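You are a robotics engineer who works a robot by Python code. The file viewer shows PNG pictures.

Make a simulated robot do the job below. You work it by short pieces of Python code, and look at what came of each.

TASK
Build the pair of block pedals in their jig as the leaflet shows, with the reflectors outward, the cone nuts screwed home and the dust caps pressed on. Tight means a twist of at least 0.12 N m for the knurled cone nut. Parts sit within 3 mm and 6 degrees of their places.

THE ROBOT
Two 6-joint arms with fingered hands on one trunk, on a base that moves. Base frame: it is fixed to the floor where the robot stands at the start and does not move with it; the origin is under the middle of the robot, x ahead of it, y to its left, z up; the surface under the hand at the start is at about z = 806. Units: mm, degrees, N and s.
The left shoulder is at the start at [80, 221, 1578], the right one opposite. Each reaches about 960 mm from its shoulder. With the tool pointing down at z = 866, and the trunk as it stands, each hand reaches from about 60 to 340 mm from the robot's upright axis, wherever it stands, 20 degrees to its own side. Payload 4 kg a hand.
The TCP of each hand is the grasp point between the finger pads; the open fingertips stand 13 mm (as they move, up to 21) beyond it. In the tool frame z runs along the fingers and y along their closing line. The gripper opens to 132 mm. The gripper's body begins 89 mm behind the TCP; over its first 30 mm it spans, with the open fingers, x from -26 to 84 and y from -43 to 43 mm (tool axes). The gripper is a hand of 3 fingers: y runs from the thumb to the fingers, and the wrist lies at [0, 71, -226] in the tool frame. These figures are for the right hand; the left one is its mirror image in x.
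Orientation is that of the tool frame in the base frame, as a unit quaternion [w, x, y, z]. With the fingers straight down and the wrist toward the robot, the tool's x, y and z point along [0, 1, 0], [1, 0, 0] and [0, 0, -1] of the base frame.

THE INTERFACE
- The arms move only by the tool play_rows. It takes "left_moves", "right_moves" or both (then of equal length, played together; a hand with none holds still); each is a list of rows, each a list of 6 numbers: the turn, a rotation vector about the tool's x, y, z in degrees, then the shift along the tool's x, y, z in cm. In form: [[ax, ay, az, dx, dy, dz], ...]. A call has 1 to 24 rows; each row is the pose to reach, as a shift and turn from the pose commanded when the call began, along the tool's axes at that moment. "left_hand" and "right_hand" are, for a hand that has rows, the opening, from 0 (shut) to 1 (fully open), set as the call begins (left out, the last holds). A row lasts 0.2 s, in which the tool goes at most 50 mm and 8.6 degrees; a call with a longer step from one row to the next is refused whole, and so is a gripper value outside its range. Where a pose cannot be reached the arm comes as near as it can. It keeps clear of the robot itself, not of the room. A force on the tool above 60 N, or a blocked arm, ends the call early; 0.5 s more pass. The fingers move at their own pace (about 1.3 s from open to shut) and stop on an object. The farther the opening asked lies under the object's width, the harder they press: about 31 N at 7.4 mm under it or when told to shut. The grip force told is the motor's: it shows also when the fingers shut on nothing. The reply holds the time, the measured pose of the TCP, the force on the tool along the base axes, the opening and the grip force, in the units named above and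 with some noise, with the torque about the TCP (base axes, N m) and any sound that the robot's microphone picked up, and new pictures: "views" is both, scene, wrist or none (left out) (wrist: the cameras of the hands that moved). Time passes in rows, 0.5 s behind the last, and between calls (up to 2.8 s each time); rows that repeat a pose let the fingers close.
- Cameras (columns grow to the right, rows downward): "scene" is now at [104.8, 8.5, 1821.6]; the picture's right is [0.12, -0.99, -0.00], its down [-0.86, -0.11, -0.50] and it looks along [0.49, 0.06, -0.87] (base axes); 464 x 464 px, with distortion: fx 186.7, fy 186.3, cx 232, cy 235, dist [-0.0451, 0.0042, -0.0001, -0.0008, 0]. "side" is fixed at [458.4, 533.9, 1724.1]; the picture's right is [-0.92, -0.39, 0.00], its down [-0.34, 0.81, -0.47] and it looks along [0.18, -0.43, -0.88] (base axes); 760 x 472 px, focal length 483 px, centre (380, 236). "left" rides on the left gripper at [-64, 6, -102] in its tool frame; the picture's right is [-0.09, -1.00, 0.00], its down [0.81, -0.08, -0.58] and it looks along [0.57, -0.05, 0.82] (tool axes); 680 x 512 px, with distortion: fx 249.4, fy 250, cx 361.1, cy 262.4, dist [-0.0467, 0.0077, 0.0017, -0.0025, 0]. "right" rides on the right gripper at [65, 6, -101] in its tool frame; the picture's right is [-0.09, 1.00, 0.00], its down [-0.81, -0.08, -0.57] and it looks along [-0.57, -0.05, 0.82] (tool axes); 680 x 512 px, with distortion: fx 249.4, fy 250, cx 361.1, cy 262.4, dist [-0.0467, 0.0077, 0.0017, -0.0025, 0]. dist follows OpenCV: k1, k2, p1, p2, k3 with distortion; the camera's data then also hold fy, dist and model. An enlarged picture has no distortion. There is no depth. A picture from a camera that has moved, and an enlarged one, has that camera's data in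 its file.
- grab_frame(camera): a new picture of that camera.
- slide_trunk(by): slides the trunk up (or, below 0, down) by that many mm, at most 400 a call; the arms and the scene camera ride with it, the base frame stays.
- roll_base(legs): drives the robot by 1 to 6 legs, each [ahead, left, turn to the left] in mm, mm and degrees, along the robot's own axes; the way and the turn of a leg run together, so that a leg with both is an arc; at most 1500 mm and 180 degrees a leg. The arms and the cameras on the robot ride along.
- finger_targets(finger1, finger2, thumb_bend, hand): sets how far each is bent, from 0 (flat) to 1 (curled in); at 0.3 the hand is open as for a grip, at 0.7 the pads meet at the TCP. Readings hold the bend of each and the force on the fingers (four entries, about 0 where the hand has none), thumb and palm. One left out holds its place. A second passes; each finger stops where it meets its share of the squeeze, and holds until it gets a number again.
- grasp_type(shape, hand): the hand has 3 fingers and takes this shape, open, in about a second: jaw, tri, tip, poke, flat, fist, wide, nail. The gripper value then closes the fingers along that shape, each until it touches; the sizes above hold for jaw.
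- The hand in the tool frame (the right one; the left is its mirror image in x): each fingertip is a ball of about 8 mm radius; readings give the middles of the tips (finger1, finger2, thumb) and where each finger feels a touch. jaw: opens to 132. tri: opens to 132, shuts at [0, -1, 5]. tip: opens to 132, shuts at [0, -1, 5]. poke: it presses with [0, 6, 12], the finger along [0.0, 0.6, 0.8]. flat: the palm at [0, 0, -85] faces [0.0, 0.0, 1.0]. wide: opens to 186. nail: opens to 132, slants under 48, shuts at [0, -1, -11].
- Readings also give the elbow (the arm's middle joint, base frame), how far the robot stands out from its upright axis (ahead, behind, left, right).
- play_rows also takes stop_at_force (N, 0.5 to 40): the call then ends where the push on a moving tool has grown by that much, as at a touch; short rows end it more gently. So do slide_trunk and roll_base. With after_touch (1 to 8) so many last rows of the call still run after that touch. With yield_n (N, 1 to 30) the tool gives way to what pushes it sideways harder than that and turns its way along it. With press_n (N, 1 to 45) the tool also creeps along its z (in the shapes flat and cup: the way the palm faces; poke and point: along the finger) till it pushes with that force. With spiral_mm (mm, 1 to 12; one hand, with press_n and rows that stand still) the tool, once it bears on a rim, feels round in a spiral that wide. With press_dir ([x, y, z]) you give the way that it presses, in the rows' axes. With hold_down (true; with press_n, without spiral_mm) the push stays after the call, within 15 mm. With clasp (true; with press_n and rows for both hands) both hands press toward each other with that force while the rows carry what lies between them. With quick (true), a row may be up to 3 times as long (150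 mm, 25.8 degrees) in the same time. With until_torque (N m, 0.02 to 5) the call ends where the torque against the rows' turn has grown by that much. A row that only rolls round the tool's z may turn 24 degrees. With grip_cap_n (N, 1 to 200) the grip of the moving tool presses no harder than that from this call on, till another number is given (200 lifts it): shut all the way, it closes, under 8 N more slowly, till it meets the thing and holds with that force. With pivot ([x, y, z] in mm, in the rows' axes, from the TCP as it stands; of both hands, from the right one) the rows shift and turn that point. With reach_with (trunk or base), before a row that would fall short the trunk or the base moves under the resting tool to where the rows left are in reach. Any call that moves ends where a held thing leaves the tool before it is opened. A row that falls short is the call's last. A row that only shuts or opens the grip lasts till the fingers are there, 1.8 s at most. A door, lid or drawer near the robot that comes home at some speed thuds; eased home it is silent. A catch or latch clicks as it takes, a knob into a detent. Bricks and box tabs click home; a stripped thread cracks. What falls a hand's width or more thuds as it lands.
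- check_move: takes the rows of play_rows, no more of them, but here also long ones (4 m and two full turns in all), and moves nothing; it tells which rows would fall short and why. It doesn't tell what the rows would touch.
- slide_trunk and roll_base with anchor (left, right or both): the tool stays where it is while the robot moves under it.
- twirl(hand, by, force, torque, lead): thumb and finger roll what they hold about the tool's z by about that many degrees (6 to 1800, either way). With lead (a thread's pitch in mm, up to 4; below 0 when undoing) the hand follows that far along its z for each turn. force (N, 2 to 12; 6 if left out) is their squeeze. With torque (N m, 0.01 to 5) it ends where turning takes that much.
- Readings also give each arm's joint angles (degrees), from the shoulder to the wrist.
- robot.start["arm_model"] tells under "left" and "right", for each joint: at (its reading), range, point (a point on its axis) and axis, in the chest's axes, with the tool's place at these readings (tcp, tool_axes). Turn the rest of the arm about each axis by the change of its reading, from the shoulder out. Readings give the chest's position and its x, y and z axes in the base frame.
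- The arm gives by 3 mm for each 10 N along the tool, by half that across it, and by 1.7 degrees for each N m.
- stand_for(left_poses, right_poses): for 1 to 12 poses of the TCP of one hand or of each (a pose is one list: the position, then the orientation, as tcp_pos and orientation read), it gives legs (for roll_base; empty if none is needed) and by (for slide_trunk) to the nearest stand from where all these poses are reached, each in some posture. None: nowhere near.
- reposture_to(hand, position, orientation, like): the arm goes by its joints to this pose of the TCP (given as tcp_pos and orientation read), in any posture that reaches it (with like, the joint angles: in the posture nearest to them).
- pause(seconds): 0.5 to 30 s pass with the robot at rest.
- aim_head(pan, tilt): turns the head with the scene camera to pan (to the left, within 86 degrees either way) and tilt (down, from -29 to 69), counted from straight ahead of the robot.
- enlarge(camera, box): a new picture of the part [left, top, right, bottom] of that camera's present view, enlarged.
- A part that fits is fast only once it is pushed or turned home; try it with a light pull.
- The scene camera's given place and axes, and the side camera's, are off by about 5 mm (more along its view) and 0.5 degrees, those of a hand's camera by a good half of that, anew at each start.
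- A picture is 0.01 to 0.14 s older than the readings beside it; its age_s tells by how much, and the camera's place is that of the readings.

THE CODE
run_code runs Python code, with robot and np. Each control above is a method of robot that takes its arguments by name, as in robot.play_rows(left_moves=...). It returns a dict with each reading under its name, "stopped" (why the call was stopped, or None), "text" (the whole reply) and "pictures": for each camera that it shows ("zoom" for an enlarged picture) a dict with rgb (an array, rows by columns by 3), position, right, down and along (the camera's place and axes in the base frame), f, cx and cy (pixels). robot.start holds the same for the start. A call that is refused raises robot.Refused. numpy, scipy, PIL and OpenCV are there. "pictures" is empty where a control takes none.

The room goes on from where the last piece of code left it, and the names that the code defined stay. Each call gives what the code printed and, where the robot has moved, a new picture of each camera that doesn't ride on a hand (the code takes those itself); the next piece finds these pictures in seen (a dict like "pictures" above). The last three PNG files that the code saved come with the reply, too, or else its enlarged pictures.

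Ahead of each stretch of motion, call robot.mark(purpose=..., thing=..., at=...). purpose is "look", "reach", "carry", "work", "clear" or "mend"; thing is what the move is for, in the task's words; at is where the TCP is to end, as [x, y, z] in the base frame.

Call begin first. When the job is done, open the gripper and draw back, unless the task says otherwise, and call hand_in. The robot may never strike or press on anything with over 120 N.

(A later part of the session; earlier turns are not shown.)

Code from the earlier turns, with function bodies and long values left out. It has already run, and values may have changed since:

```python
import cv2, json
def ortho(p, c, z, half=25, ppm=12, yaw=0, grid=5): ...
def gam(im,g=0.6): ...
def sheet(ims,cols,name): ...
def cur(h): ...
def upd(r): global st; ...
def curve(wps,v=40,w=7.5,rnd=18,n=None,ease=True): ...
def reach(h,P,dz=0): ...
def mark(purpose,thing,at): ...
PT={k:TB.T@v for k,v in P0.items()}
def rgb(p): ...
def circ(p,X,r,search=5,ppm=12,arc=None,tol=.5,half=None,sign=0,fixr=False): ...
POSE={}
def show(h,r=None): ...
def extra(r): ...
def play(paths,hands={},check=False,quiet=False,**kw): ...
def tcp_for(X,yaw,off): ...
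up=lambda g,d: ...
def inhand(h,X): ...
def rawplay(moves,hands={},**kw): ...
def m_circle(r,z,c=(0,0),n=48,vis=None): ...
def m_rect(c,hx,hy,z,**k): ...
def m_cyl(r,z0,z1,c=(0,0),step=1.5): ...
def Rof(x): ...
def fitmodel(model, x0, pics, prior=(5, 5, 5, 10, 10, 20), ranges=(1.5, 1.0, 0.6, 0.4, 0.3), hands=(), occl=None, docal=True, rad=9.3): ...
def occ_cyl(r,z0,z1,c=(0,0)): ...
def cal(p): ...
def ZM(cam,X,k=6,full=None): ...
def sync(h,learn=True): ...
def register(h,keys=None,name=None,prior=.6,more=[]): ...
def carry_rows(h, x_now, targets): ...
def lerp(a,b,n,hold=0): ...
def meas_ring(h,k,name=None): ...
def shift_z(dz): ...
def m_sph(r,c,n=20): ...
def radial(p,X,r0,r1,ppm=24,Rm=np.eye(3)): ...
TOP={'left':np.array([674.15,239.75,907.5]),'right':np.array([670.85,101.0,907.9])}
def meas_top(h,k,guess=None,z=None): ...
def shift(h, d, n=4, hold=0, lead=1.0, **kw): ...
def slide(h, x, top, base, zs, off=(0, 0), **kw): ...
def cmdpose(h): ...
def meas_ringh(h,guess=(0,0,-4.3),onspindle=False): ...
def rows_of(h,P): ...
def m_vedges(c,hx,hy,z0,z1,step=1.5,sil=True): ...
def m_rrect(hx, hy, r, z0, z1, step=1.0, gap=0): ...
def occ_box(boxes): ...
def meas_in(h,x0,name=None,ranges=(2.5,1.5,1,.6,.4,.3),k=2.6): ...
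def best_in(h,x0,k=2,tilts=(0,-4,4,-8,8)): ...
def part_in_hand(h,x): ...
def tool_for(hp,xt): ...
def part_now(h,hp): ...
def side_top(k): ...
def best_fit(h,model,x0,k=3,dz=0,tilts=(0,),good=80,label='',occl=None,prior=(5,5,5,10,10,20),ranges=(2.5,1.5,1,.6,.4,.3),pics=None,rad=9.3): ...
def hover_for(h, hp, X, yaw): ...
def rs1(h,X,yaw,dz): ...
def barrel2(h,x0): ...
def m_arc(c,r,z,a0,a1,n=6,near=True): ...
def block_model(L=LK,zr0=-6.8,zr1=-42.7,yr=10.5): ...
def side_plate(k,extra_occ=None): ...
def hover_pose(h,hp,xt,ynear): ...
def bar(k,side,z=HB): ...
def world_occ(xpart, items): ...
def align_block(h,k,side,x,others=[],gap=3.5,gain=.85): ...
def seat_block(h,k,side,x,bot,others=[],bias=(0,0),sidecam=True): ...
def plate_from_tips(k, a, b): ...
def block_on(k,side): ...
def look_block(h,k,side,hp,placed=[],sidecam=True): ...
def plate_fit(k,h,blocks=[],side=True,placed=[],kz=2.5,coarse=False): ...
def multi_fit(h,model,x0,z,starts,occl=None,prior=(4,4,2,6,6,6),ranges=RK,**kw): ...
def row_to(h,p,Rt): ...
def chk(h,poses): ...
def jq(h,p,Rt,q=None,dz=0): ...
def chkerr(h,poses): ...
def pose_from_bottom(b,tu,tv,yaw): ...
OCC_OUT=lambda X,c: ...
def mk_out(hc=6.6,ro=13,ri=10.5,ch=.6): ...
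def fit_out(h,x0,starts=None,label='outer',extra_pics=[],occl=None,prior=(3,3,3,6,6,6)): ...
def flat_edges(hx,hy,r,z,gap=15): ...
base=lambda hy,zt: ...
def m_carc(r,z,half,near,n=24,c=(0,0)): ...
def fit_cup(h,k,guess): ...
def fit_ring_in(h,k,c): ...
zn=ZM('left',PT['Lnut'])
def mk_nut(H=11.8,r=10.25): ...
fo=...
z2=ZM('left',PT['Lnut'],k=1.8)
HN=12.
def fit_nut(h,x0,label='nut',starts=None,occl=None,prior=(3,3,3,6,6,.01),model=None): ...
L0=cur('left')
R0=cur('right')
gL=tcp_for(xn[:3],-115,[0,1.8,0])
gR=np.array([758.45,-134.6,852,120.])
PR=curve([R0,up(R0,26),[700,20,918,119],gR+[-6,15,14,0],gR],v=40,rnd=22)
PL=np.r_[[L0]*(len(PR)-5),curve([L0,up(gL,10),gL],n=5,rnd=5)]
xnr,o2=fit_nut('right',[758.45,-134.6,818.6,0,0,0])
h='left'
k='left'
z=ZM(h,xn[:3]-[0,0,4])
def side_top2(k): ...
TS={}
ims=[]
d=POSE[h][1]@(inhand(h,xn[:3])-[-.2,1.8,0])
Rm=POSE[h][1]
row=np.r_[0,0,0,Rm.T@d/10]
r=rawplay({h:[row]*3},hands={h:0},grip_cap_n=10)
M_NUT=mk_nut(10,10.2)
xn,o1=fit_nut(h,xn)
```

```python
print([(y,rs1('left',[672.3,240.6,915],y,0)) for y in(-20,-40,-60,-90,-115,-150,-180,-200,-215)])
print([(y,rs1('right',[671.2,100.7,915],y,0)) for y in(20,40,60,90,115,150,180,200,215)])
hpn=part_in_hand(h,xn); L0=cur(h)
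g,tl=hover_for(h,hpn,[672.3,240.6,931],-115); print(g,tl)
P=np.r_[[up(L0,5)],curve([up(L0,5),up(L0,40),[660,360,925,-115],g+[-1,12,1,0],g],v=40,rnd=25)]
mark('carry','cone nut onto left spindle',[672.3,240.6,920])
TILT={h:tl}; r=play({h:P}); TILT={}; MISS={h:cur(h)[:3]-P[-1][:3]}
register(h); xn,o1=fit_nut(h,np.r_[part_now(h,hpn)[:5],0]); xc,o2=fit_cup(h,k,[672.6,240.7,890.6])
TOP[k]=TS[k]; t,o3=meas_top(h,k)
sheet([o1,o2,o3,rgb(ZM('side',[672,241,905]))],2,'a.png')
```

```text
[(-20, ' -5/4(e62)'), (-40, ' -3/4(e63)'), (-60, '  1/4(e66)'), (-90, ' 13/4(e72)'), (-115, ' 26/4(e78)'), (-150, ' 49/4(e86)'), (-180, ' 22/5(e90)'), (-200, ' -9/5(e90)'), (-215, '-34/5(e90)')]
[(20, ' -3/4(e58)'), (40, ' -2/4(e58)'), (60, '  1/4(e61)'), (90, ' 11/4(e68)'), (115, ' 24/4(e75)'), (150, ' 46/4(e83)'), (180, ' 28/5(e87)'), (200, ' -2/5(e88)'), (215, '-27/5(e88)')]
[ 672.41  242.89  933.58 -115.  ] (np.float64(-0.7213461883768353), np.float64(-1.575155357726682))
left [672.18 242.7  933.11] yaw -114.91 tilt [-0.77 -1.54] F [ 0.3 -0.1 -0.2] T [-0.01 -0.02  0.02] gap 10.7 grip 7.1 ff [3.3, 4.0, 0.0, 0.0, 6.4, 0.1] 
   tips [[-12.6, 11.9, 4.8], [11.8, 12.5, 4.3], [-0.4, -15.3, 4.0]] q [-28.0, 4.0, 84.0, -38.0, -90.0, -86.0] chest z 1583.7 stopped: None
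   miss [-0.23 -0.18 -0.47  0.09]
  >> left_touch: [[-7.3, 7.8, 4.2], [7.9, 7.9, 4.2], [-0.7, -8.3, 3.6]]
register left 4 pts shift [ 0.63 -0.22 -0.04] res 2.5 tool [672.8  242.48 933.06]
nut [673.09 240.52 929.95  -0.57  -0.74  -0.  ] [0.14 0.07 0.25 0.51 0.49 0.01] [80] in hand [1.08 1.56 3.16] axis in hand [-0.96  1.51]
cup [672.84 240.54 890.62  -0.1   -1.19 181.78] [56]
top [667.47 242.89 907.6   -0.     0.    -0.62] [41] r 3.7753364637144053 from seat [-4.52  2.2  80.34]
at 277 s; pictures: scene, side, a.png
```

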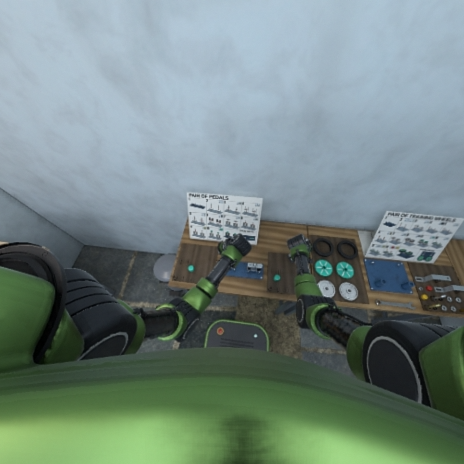

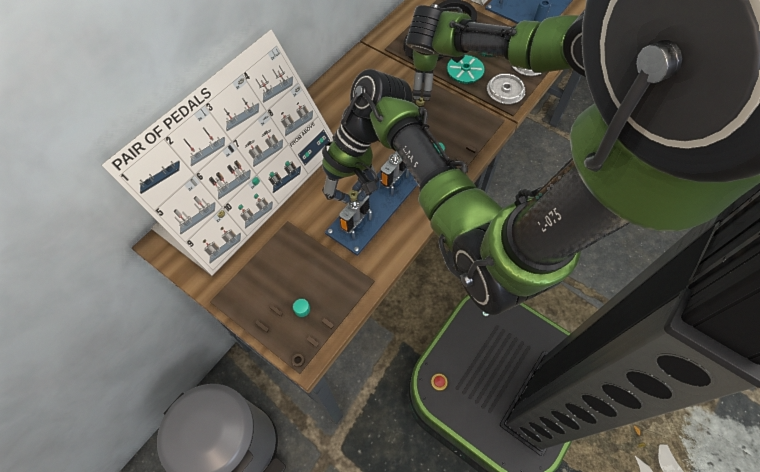

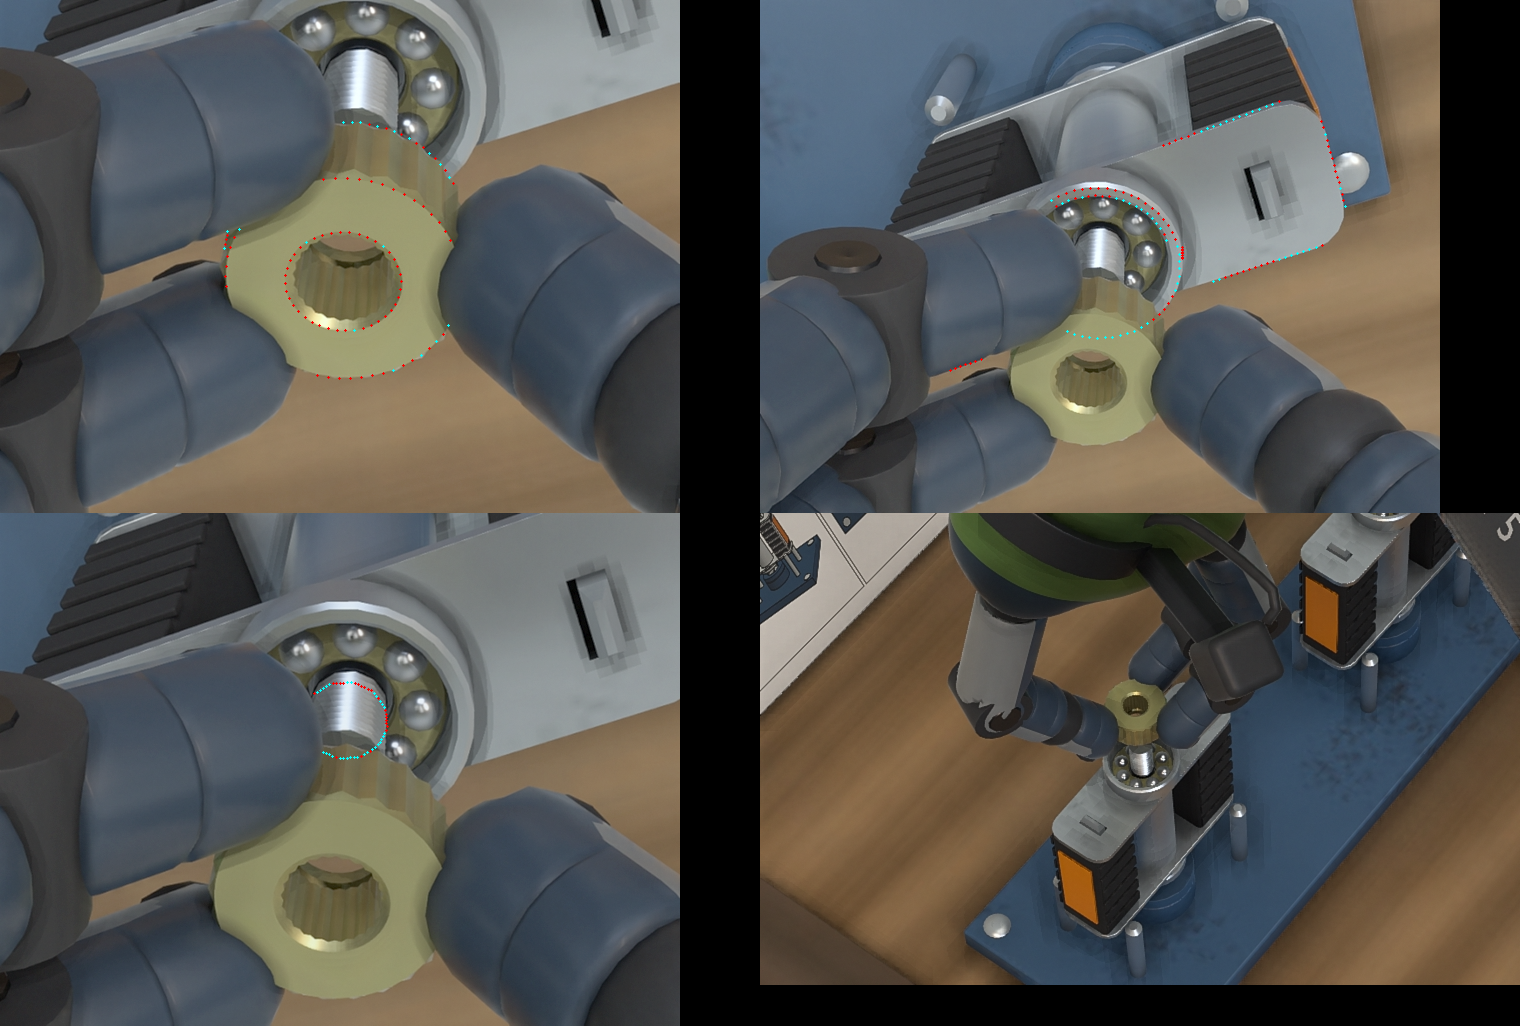

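```python
t=np.array([672.4,240.55,907.6]); TOP[k]=t; hpn=part_in_hand(h,xn)
xt=np.r_[t[:2],922.6,0,0,0]
r=rawplay({h:carry_rows(h,xn,lerp(xn,xt,3,hold=1))}); register(h)
xn,o1=fit_nut(h,np.r_[part_now(h,hpn)[:5],0]); xc,o2=fit_cup(h,k,[672.6,240.7,890.6])
def side_nut(xn,h=None):
    zs=ZM('side',xn[:3]-[0,0,8]); f=fitmodel(M_NUT,xn,[zs],hands=[h] if h else [],ranges=(1.5,1,.6,.4),prior=(3,3,.05,.5,.5,.01),rad=8.5); print('side nut',f['x'],f['inl']); return f['ov'][0]
sheet([o1,side_nut(xn,h)],2,'a.png')
```

```text
left [672.08 243.22 926.32] yaw -114.94 tilt [-1.38 -1.17] F [ 0.9  0.2 -0.1] T [0.02 0.05 0.03] gap 10.3 grip 6.7 ff [3.5, 4.1, 0.0, 0.0, 6.4, 0.0] 
   tips [[-12.6, 11.9, 4.8], [11.8, 12.5, 4.3], [-0.4, -15.3, 4.0]] q [-28.0, 4.0, 83.0, -38.0, -90.0, -86.0] chest z 1583.7 stopped: None
  >> left_touch: [[-6.7, 8.0, 5.4], [8.4, 7.9, 5.2], [-0.9, -8.9, 3.9]]
register left 5 pts shift [-0.32 -0.81  0.5 ] res 17.3 tool [671.77 242.42 926.81]
nut [671.97 240.49 923.69  -0.67   0.19  -0.  ] [0.13 0.07 0.24 0.5  0.52 0.01] [74] in hand [1.04 1.57 3.16] axis in hand [-0.87  0.96]
cup [672.77 240.38 890.62   0.37  -0.44 181.07] [63]
side nut [672.27 240.22 923.69  -0.66   0.22  -0.  ] [55]
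at 278 s; pictures: scene, side, a.png
```

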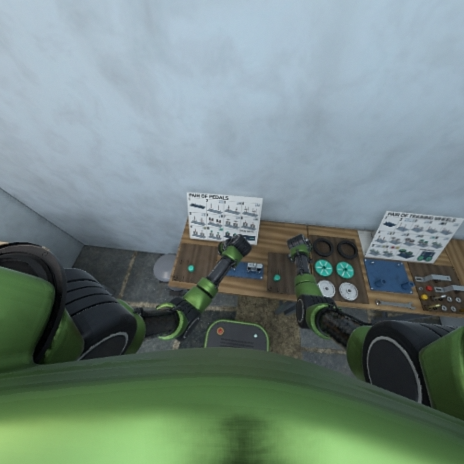

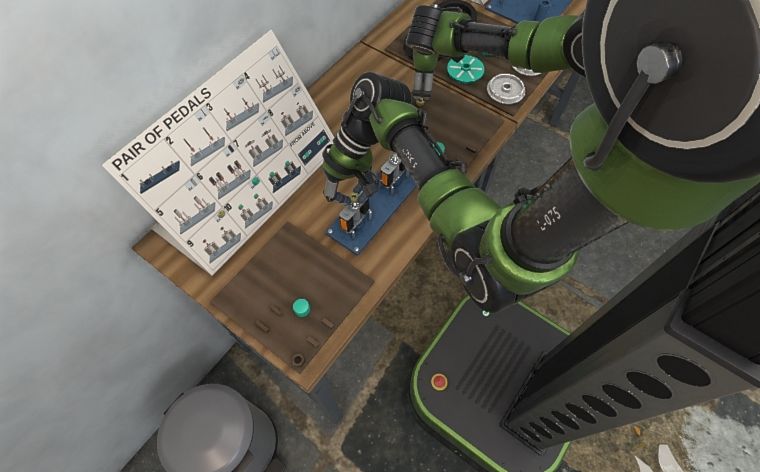

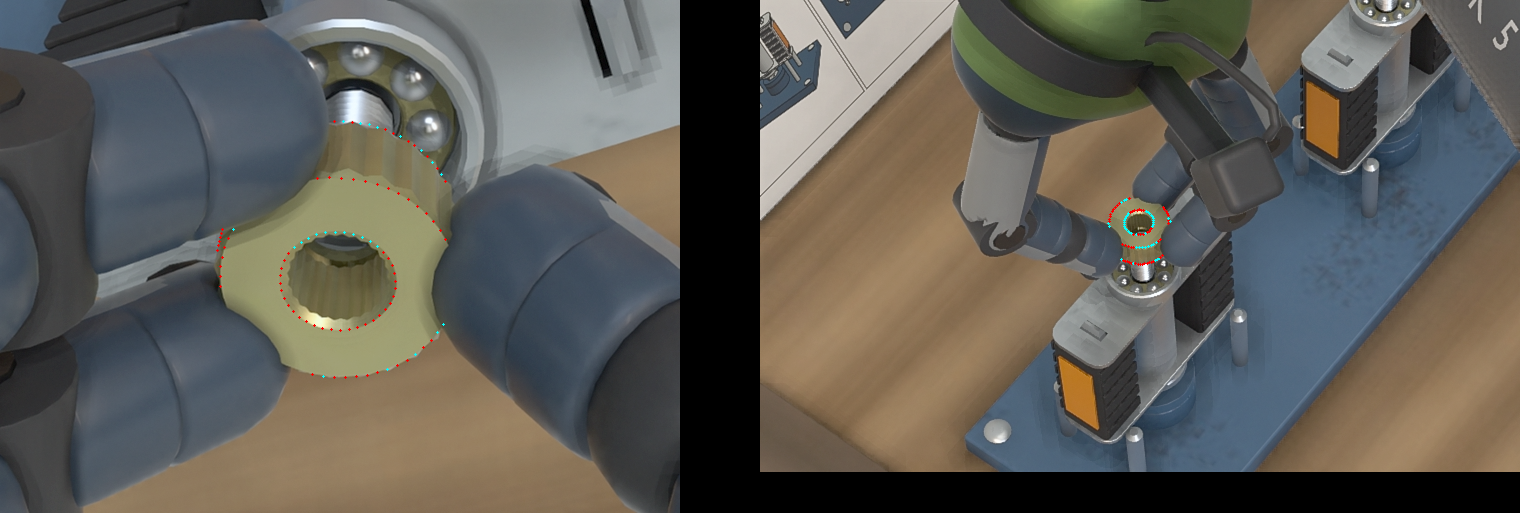

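```python
hpn=part_in_hand(h,xn); Rm=POSE[h][1]
rows=[np.r_[0,0,0,Rm.T@np.array([.3,.1,-z])/10] for z in(1,2.5,4,5.3,6.6,8,9.5,11,12.5,14,15.5,17)]
r=rawplay({h:rows},stop_at_force=2); register(h)
xn,o1=fit_nut(h,np.r_[part_now(h,hpn)[:5],0],starts=[np.r_[0,0,dz,a,b,0] for dz in(0,1.5) for a,b in((0,0),(3,0),(-3,0),(0,3),(0,-3))])
sheet([o1,side_nut(xn,h)],2,'a.png')
```

```text
left [672.12 242.36 922.22] yaw -114.88 tilt [-1.45 -1.33] F [0.4 0.2 0.6] T [-0.    0.01  0.  ] gap 10.3 grip 7.8 ff [3.5, 4.1, 0.1, 0.0, 6.5, 0.0] 
   tips [[-12.6, 11.9, 4.8], [11.8, 12.5, 4.3], [-0.4, -15.3, 4.0]] q [-28.0, 4.0, 82.0, -38.0, -89.0, -86.0] chest z 1583.7 stopped: stopped in row 5 (left hand): the force on the tool changed by as much as was asked; the commanded pose now lies on the row's line, as far along as the tool got
  >> left_touch: [[-6.7, 8.6, 4.9], [8.1, 8.2, 5.2], [-1.4, -8.2, 4.3]]
  >> stopped in row 5 (left hand): the force on the tool changed by as much as was asked; the commanded pose now lies on the row's line, as far along as the tool got
register left 4 pts shift [-1.37 -0.22  0.1 ] res 4.1 tool [670.75 242.13 922.32]
nut [670.63 240.33 919.86  -0.26  -0.07  -0.  ] [0.13 0.07 0.25 0.51 0.53 0.01] [73] in hand [0.69 1.6  2.51] axis in hand [-0.92  1.61]
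side nut [670.94 239.7  919.86  -0.31  -0.07  -0.  ] [65]
at 280 s; pictures: scene, side, a.png
```

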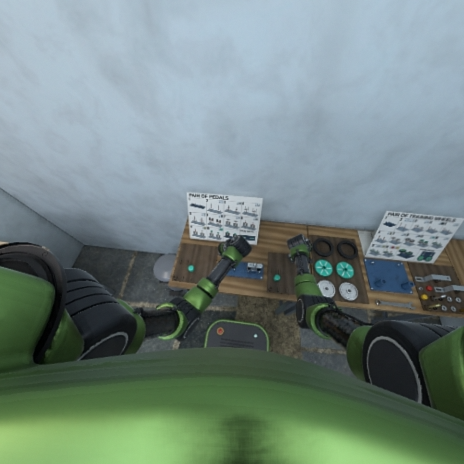

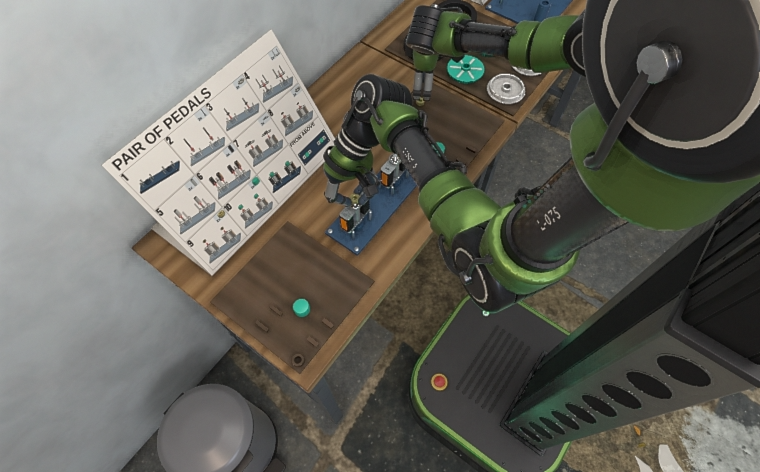

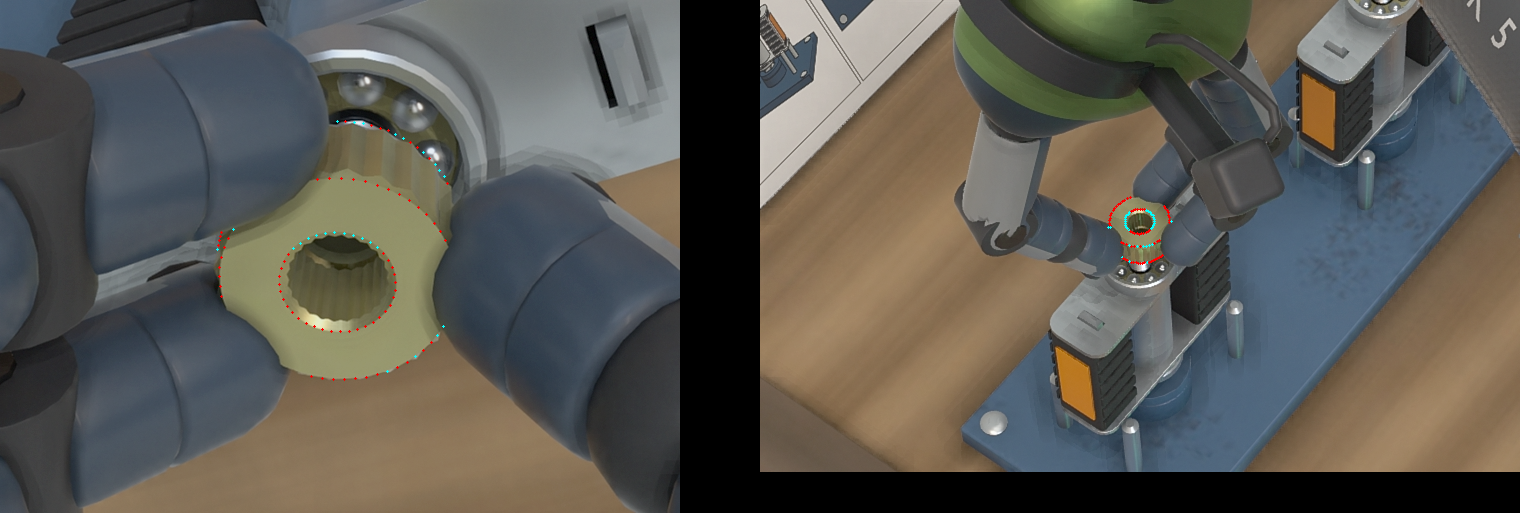

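```python
xc,o2=fit_cup(h,k,[672.6,240.7,890.6])
zs=ZM('side',[672,240.5,900]); Mc=[m_carc(11.35,7,60,True),m_carc(12.55,7,70,True),m_cyl(13,2,6.4,step=.6)]+flat_edges(12,38,5,0)+m_rect((0,-27),4.5,1.9,0,step=.6,trim=.4)
f=fitmodel(Mc,np.r_[672.6,240.7,890.6,0,0,180.5],[zs],hands=[h],ranges=(1.5,1,.6,.4,.3),prior=(3,3,.05,1,1,3),occl=occ_cyl(11,17,30)); print('side cup',f['x'],f['inl'])
zh=ZM(h,[672,240.5,903])
print(cmdpose(h)[0]-POSE[h][0])
sheet([o2,f['ov'][0],gam(rgb(zh),.7),cv2.resize(gam(rgb(zs),.7)[170:300,300:460],None,fx=4,fy=4,interpolation=cv2.INTER_CUBIC)],2,'a.png')
```

```text
cup [672.74 239.85 890.61   0.73  -0.3  181.09] [69]
side cup [672.13 239.97 890.6   -0.12  -0.81 178.6 ] [57]
[ 1.07  0.92 -0.05]
at 280 s; pictures: scene, side, a.png
```

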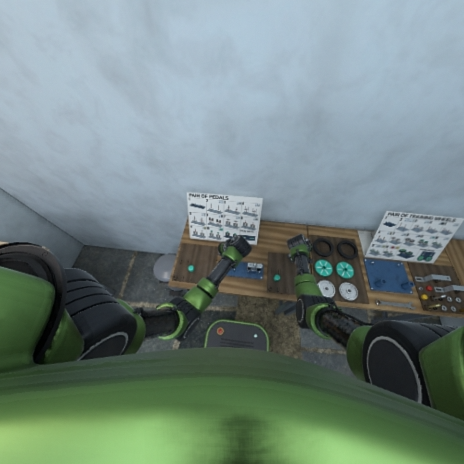

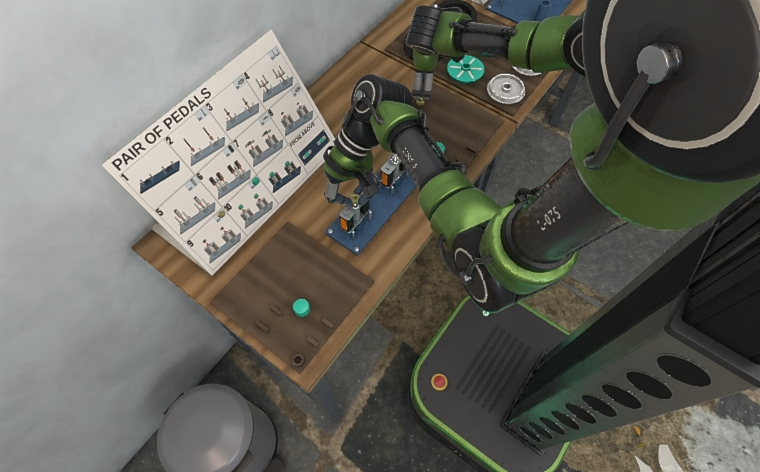

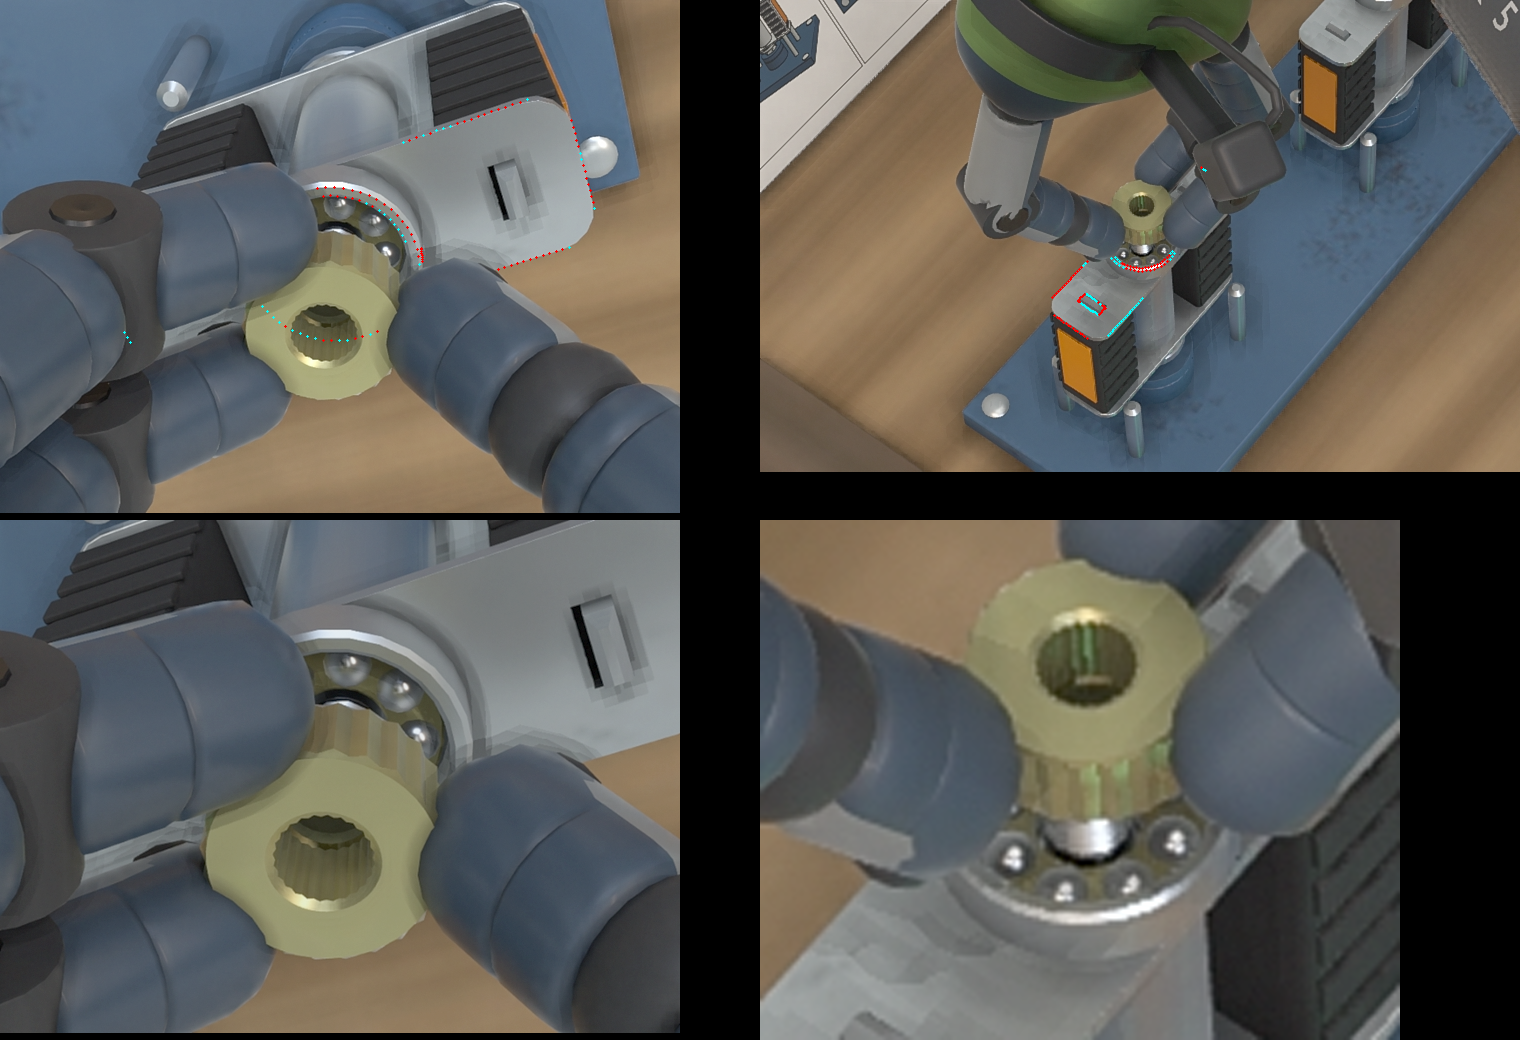

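```python
ims=[]
for p in(zs,zh):
    pc=cal(p); im=gam(ortho(pc,[672,240.3],895,half=8,ppm=40,yaw=0,grid=1),.7).copy(); ims.append(im)
for p in(zs,zh):
    pc=cal(p); im=gam(ortho(pc,[672,240.3],xn[2],half=8,ppm=40,yaw=0,grid=1),.9).copy(); ims.append(im)
sheet(ims,2,'a.png'); print(cal(zs)['position'],cal(zh)['position'])
```

```text
[ 320.63  625.49 1724.77] [ 610.7   268.66 1024.76]
at 280 s; pictures: a.png
```

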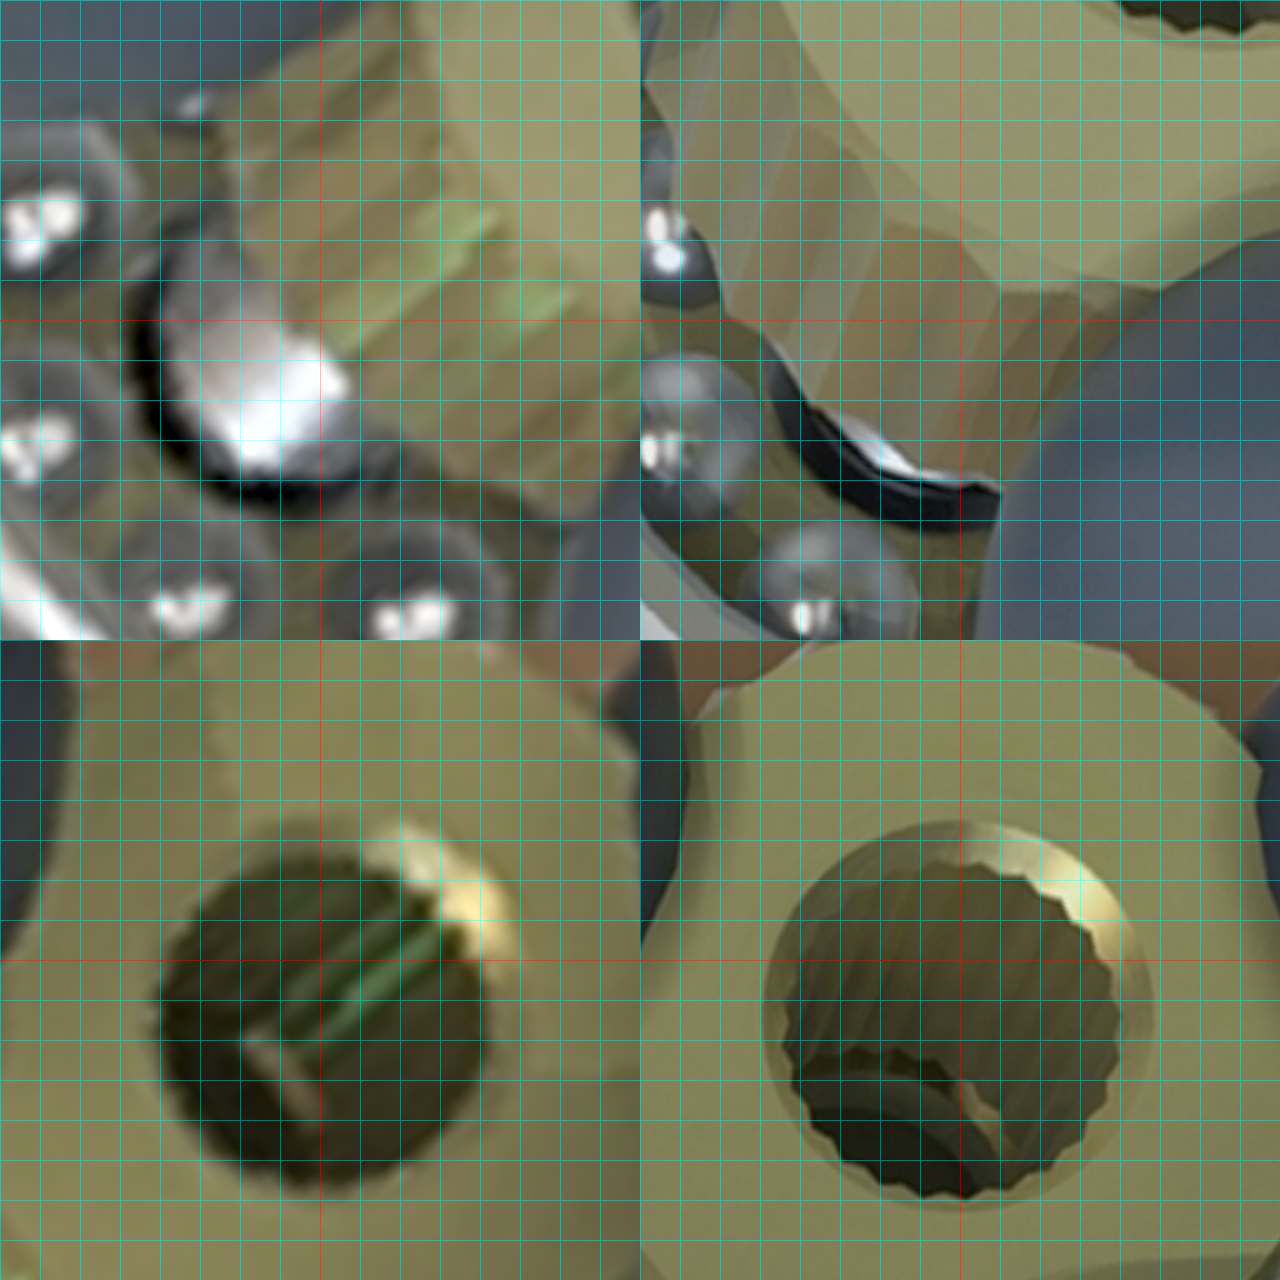

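```python
mark('carry','cone nut onto left spindle',[672.3,242,920])
hpn=part_in_hand(h,xn); Rm=POSE[h][1]
rows=[np.r_[0,0,0,Rm.T@np.array(q)/10] for q in((.1,0,.9),(.7,-.1,1.3),(1.0,-.15,1.3),(1.0,-.15,1.3))]
r=rawplay({h:rows}); register(h)
xn,o1=fit_nut(h,np.r_[part_now(h,hpn)[:5],0]); o2=side_nut(xn,h)
xc,o3=fit_cup(h,k,[672.6,240.2,890.6]); print(cmdpose(h)[0]-POSE[h][0])
zs=ZM('side',[672,240.5,900])
sheet([o1,gam(ortho(cal(zs),[672,240.3],895,half=8,ppm=32,yaw=0,grid=1),.7)],2,'a.png')
```

```text
left [674.06 241.67 924.11] yaw -114.95 tilt [-1.52 -1.23] F [-0.2 -0.7 -0.1] T [0.01 0.02 0.05] gap 10.4 grip 7.2 ff [3.3, 4.8, 0.0, 0.0, 6.9, 0.0] 
   tips [[-12.1, 10.7, 4.7], [11.8, 12.5, 4.3], [-0.4, -15.3, 4.0]] q [-28.0, 4.0, 82.0, -38.0, -90.0, -86.0] chest z 1583.7 stopped: None
  >> left_touch: [[-7.4, 8.1, 4.6], [8.0, 7.4, 5.9], [-1.1, -8.0, 4.1]]
register left 4 pts shift [-1.33 -0.05 -0.5 ] res 1.3 tool [672.74 241.61 923.61]
nut [672.96 239.94 920.6   -2.06  -0.01  -0.  ] [0.13 0.07 0.25 0.53 0.62 0.01] [76] in hand [0.96 1.33 3.04] axis in hand [-1.74 -0.11]
side nut [672.96 239.41 920.6   -2.01   0.07  -0.  ] [56]
cup [672.89 240.42 890.61   0.35  -0.37 181.07] [58]
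[ 0.13  1.13 -0.35]
at 281 s; pictures: scene, side, a.png
```

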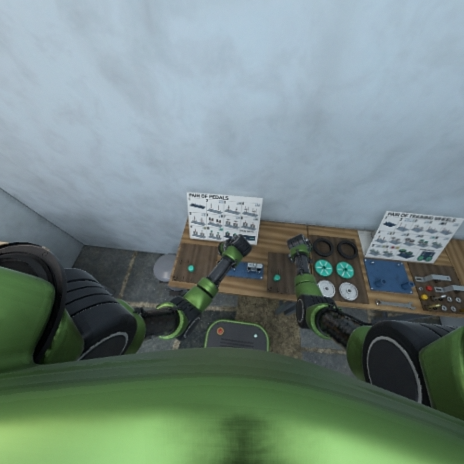

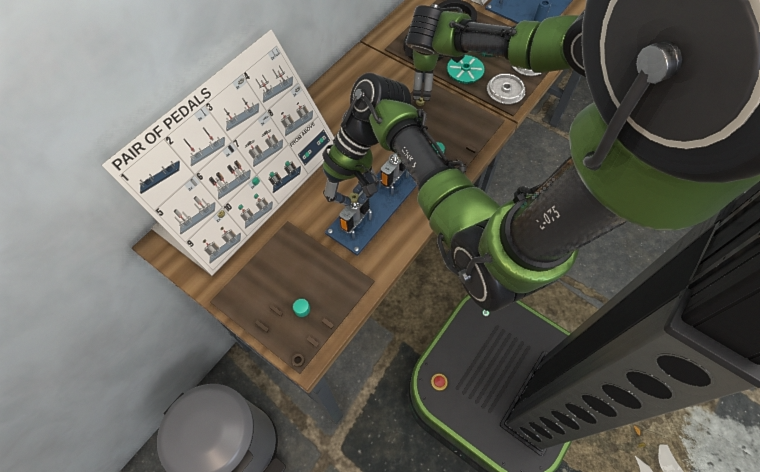

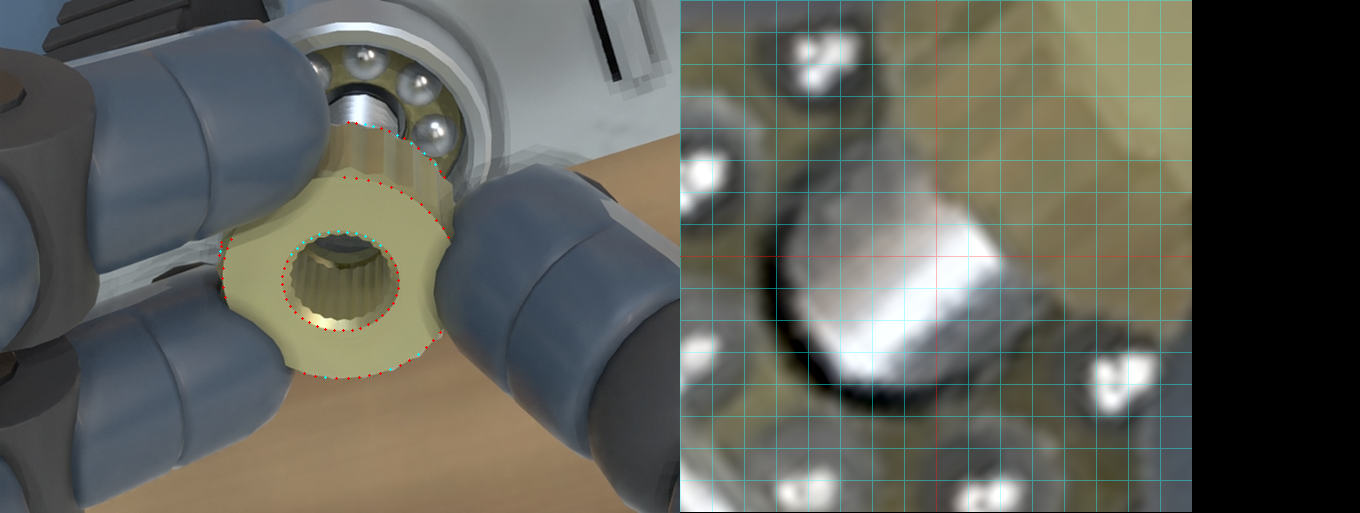

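```python
hpn=part_in_hand(h,xn); x0=xn.copy(); x0[1]=239.7
T=[np.array(q) for q in((672.8,240.3,920.7,-1.2,0,0),(672.65,240.7,920.6,-.5,0,0),(672.65,240.7,920.3,-.5,0,0),(672.65,240.7,919.7,-.5,0,0),(672.65,240.7,919,-.5,0,0),(672.65,240.7,918.2,-.5,0,0),(672.6,240.7,917.2,-.5,0,0),(672.5,240.7,916,-.5,0,0),(672.5,240.7,914.5,-.5,0,0),(672.5,240.7,913,-.5,0,0),(672.5,240.7,911.5,-.5,0,0),(672.5,240.7,910,-.5,0,0))]
r=rawplay({h:carry_rows(h,x0,T)},stop_at_force=2); register(h)
xn,o1=fit_nut(h,np.r_[part_now(h,hpn)[:5],0]); o2=side_nut(xn,h)
xc,o3=fit_cup(h,k,[672.6,240.2,890.6]); print(cmdpose(h)[0]-POSE[h][0])
zs=ZM('side',[672,240.5,900])
sheet([o1,gam(ortho(cal(zs),[672,240.3],895,half=8,ppm=32,yaw=0,grid=1),.7)],2,'a.png')
```

```text
left [672.14 244.95 922.13] yaw -114.81 tilt [-1.67  0.61] F [-0.5 -0.3  1.5] T [-0.04  0.04  0.  ] gap 10.4 grip 8.2 ff [3.8, 5.1, 0.0, 0.0, 7.7, 0.0] 
   tips [[-12.1, 10.7, 4.7], [11.8, 12.5, 4.3], [-0.4, -15.3, 4.0]] q [-28.0, 5.0, 81.0, -40.0, -90.0, -85.0] chest z 1583.7 stopped: stopped in row 8 (left hand): the force on the tool changed by as much as was asked; the commanded pose now lies on the row's line, as far along as the tool got
  >> left_touch: [[-6.6, 7.1, 5.2], [7.5, 7.8, 4.2], [-1.3, -8.1, 4.1]]
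  >> stopped in row 8 (left hand): the force on the tool changed by as much as was asked; the commanded pose now lies on the row's line, as far along as the tool got
register left 4 pts shift [-0.79 -1.23  0.21] res 2.6 tool [671.35 243.72 922.34]
nut [671.36 242.13 919.75  -1.18  -1.02  -0.  ] [0.14 0.06 0.26 0.57 0.65 0.01] [76] in hand [0.76 1.43 2.57] axis in hand [-3.19 -0.49]
side nut [671.58 241.66 919.75  -1.14  -0.96  -0.  ] [54]
cup [672.17 240.2  890.62   0.58  -0.99 181.27] [60]
[ 1.29 -0.12 -0.36]
at 283 s; pictures: scene, side, a.png
```

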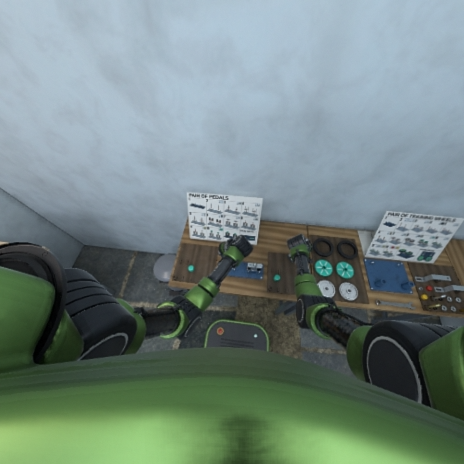

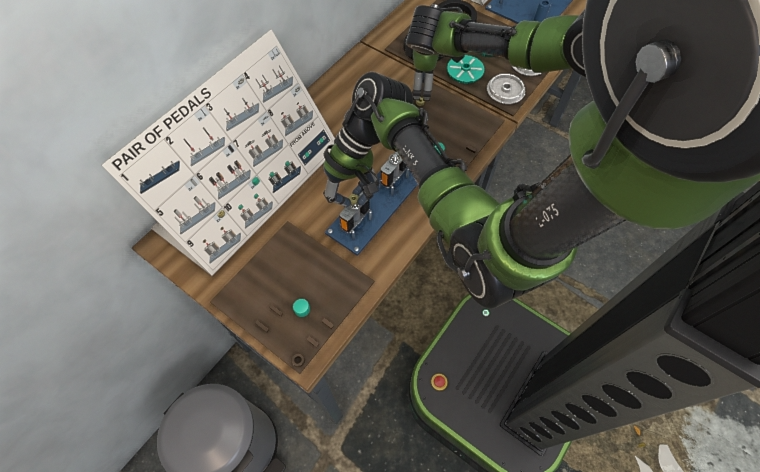

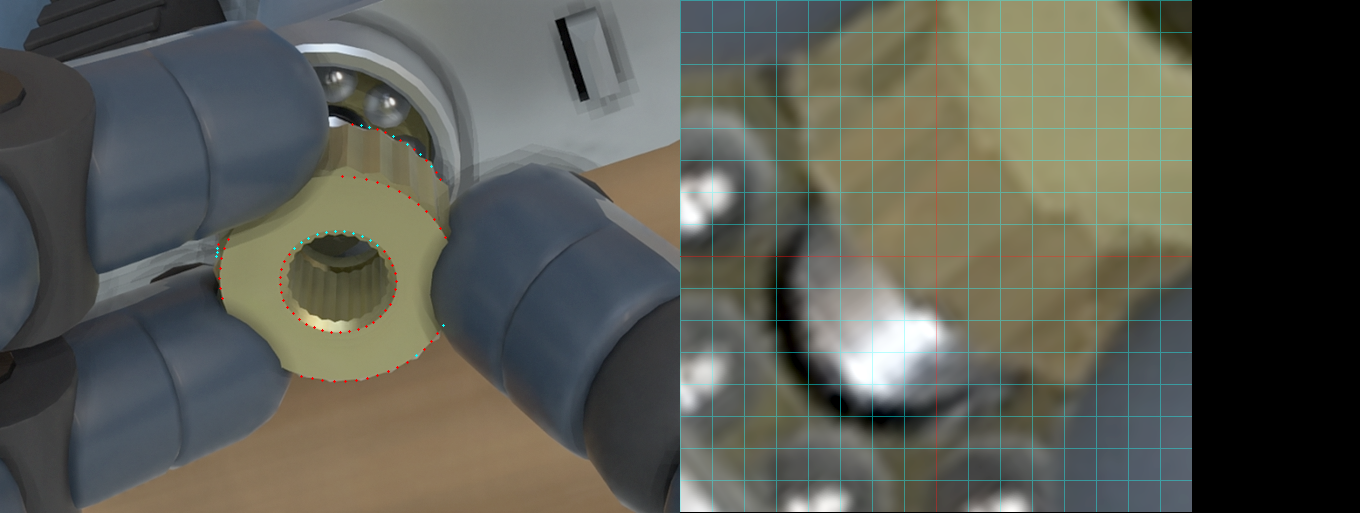

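```python
def rel_nut(h,k,hpn,cup):
    register(h); x,o1=fit_nut(h,np.r_[part_now(h,hpn)[:5],0])
    zs=ZM('side',x[:3]-[0,0,12]); f=fitmodel(M_NUT,x,[zs],hands=[h],ranges=(1.5,1,.6,.4),prior=(3,3,.05,.5,.5,.01),rad=8.5); xs=f['x']
    b=x[:3]+Rof(x)@[0,0,-HN]; bs=xs[:3]+Rof(xs)@[0,0,-HN]; print('bottom hand',b,'side',bs,'cmd-pose',cmdpose(h)[0]-POSE[h][0])
    xc,o3=fit_cup(h,k,cup)
    c=np.array(cup[:2]); zh=ZM(h,np.r_[c,903]); ims=[o1]
    for p in(zs,zh): ims.append(gam(ortho(cal(p),c,895,half=7,ppm=32,yaw=0,grid=1),.7))
    sheet([ims[0][:448,116:564]]+ims[1:],3,'a.png'); return x
hpn=part_in_hand(h,xn); Rm=POSE[h][1]
rows=[np.r_[0,0,0,Rm.T@np.array(q)/10] for q in((0,0,.8),(-.2,-.35,1.1),(-.3,-.5,1.1),(-.3,-.5,1.1))]
r=rawplay({h:rows})
xn=rel_nut(h,k,hpn,[672.3,240.6,890.6])
```

```text
left [672.67 243.35 924.07] yaw -114.88 tilt [-1.77  0.64] F [ 0.2 -0.4 -0.3] T [-0.01  0.03 -0.03] gap 11.2 grip 7.0 ff [3.6, 4.6, 0.0, 0.1, 6.7, 0.0] 
   tips [[-11.9, 12.1, 5.2], [11.8, 12.5, 4.3], [-0.4, -15.3, 4.0]] q [-28.0, 5.0, 81.0, -40.0, -91.0, -86.0] chest z 1583.7 stopped: None
  >> left_touch: [[-7.3, 7.4, 5.2], [7.5, 8.1, 5.1], [-1.2, -8.4, 3.7]]
register left 4 pts shift [-0.58 -0.34 -0.51] res 1.9 tool [672.09 243.01 923.56]
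nut [672.15 241.19 920.68   0.42  -0.72   0.  ] [0.13 0.06 0.26 0.54 0.56 0.01] [75] in hand [0.91 1.62 2.86] axis in hand [-2.36  0.85]
bottom hand [672.3  241.27 908.68] side [672.24 240.75 908.68] cmd-pose [ 0.52  0.32 -0.41]
cup [672.77 240.38 890.62   0.38  -0.4  181.21] [57]
at 284 s; pictures: scene, side, a.png
```

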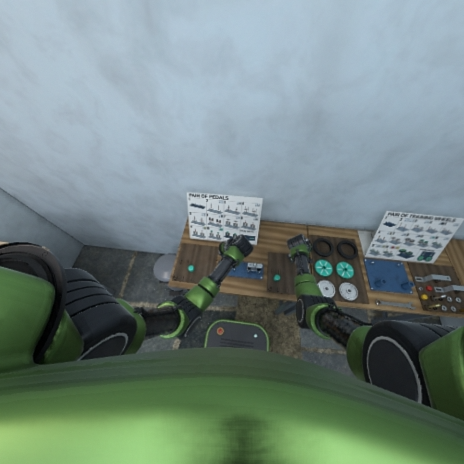

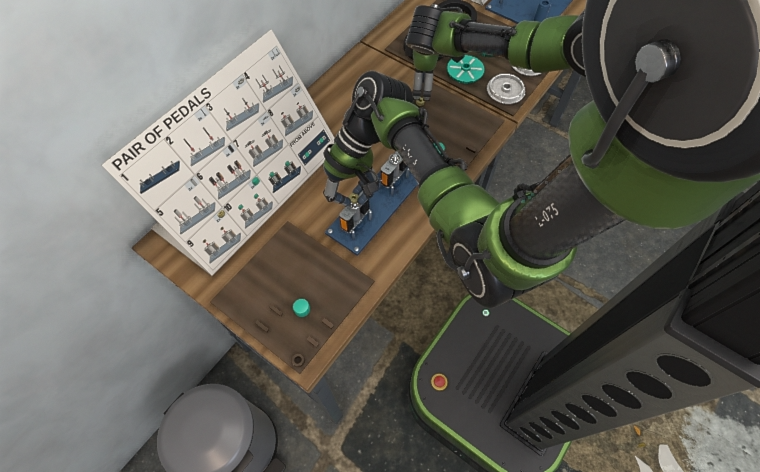

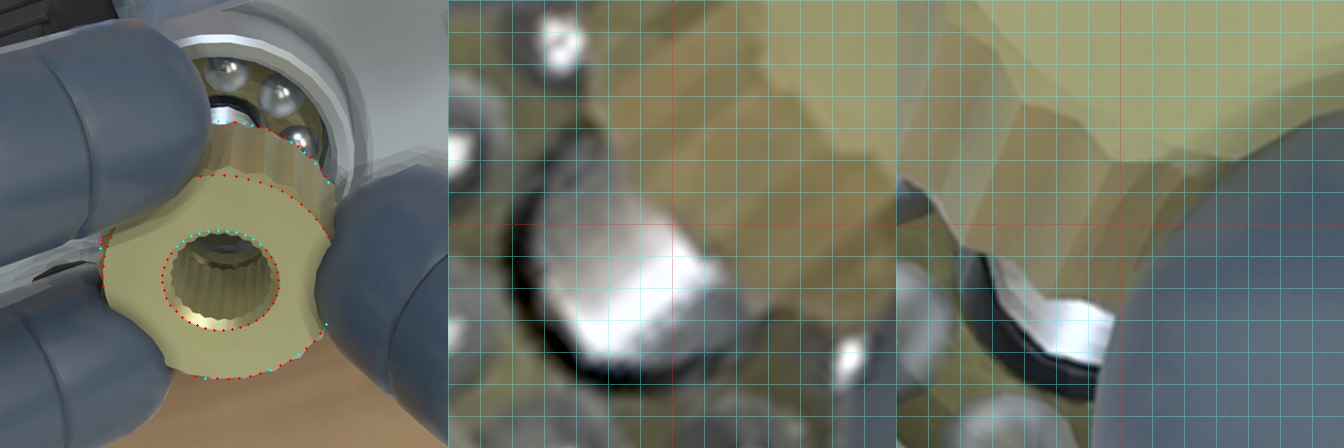

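```python
hpn=part_in_hand(h,xn)
r=upd(robot.slide_trunk(by=-10,stop_at_force=2)); sync('left'); sync('right'); show('left'); extra(r)
xn=rel_nut(h,k,hpn,[672.3,240.6,890.6])
```

```text
left [673.02 243.07 914.53] yaw -114.93 tilt [-1.74  0.68] F [-0.1 -0.6 -0.2] T [-0.02  0.01  0.  ] gap 11.4 grip 7.3 ff [3.6, 4.8, 0.1, 0.0, 6.9, 0.1] 
   tips [[-11.9, 12.1, 5.2], [11.8, 12.5, 4.3], [-0.4, -15.3, 4.0]] q [-28.0, 5.0, 80.0, -40.0, -90.0, -85.0] chest z 1575.6 stopped: the force on the tool changed by as much as was asked; the commanded pose is now the measured one
  >> left_touch: [[-7.1, 8.2, 4.9], [8.8, 7.9, 5.1], [-0.7, -8.4, 3.7]]
  >> stopped: the force on the tool changed by as much as was asked; the commanded pose is now the measured one
register left 4 pts shift [-0.75 -0.51  0.73] res 0.3 tool [672.27 242.57 915.27]
nut [672.21 240.88 912.75  -0.92  -0.43  -0.  ] [0.12 0.06 0.24 0.5  0.5  0.01] [81] in hand [0.74 1.55 2.49] axis in hand [-2.64 -0.54]
bottom hand [672.3  240.68 900.76] side [672.33 240.48 900.76] cmd-pose [ 0.44  0.44 -0.78]
cup [672.75 240.56 890.61   0.5   -0.52 181.04] [66]
at 286 s; pictures: scene, side, a.png
```

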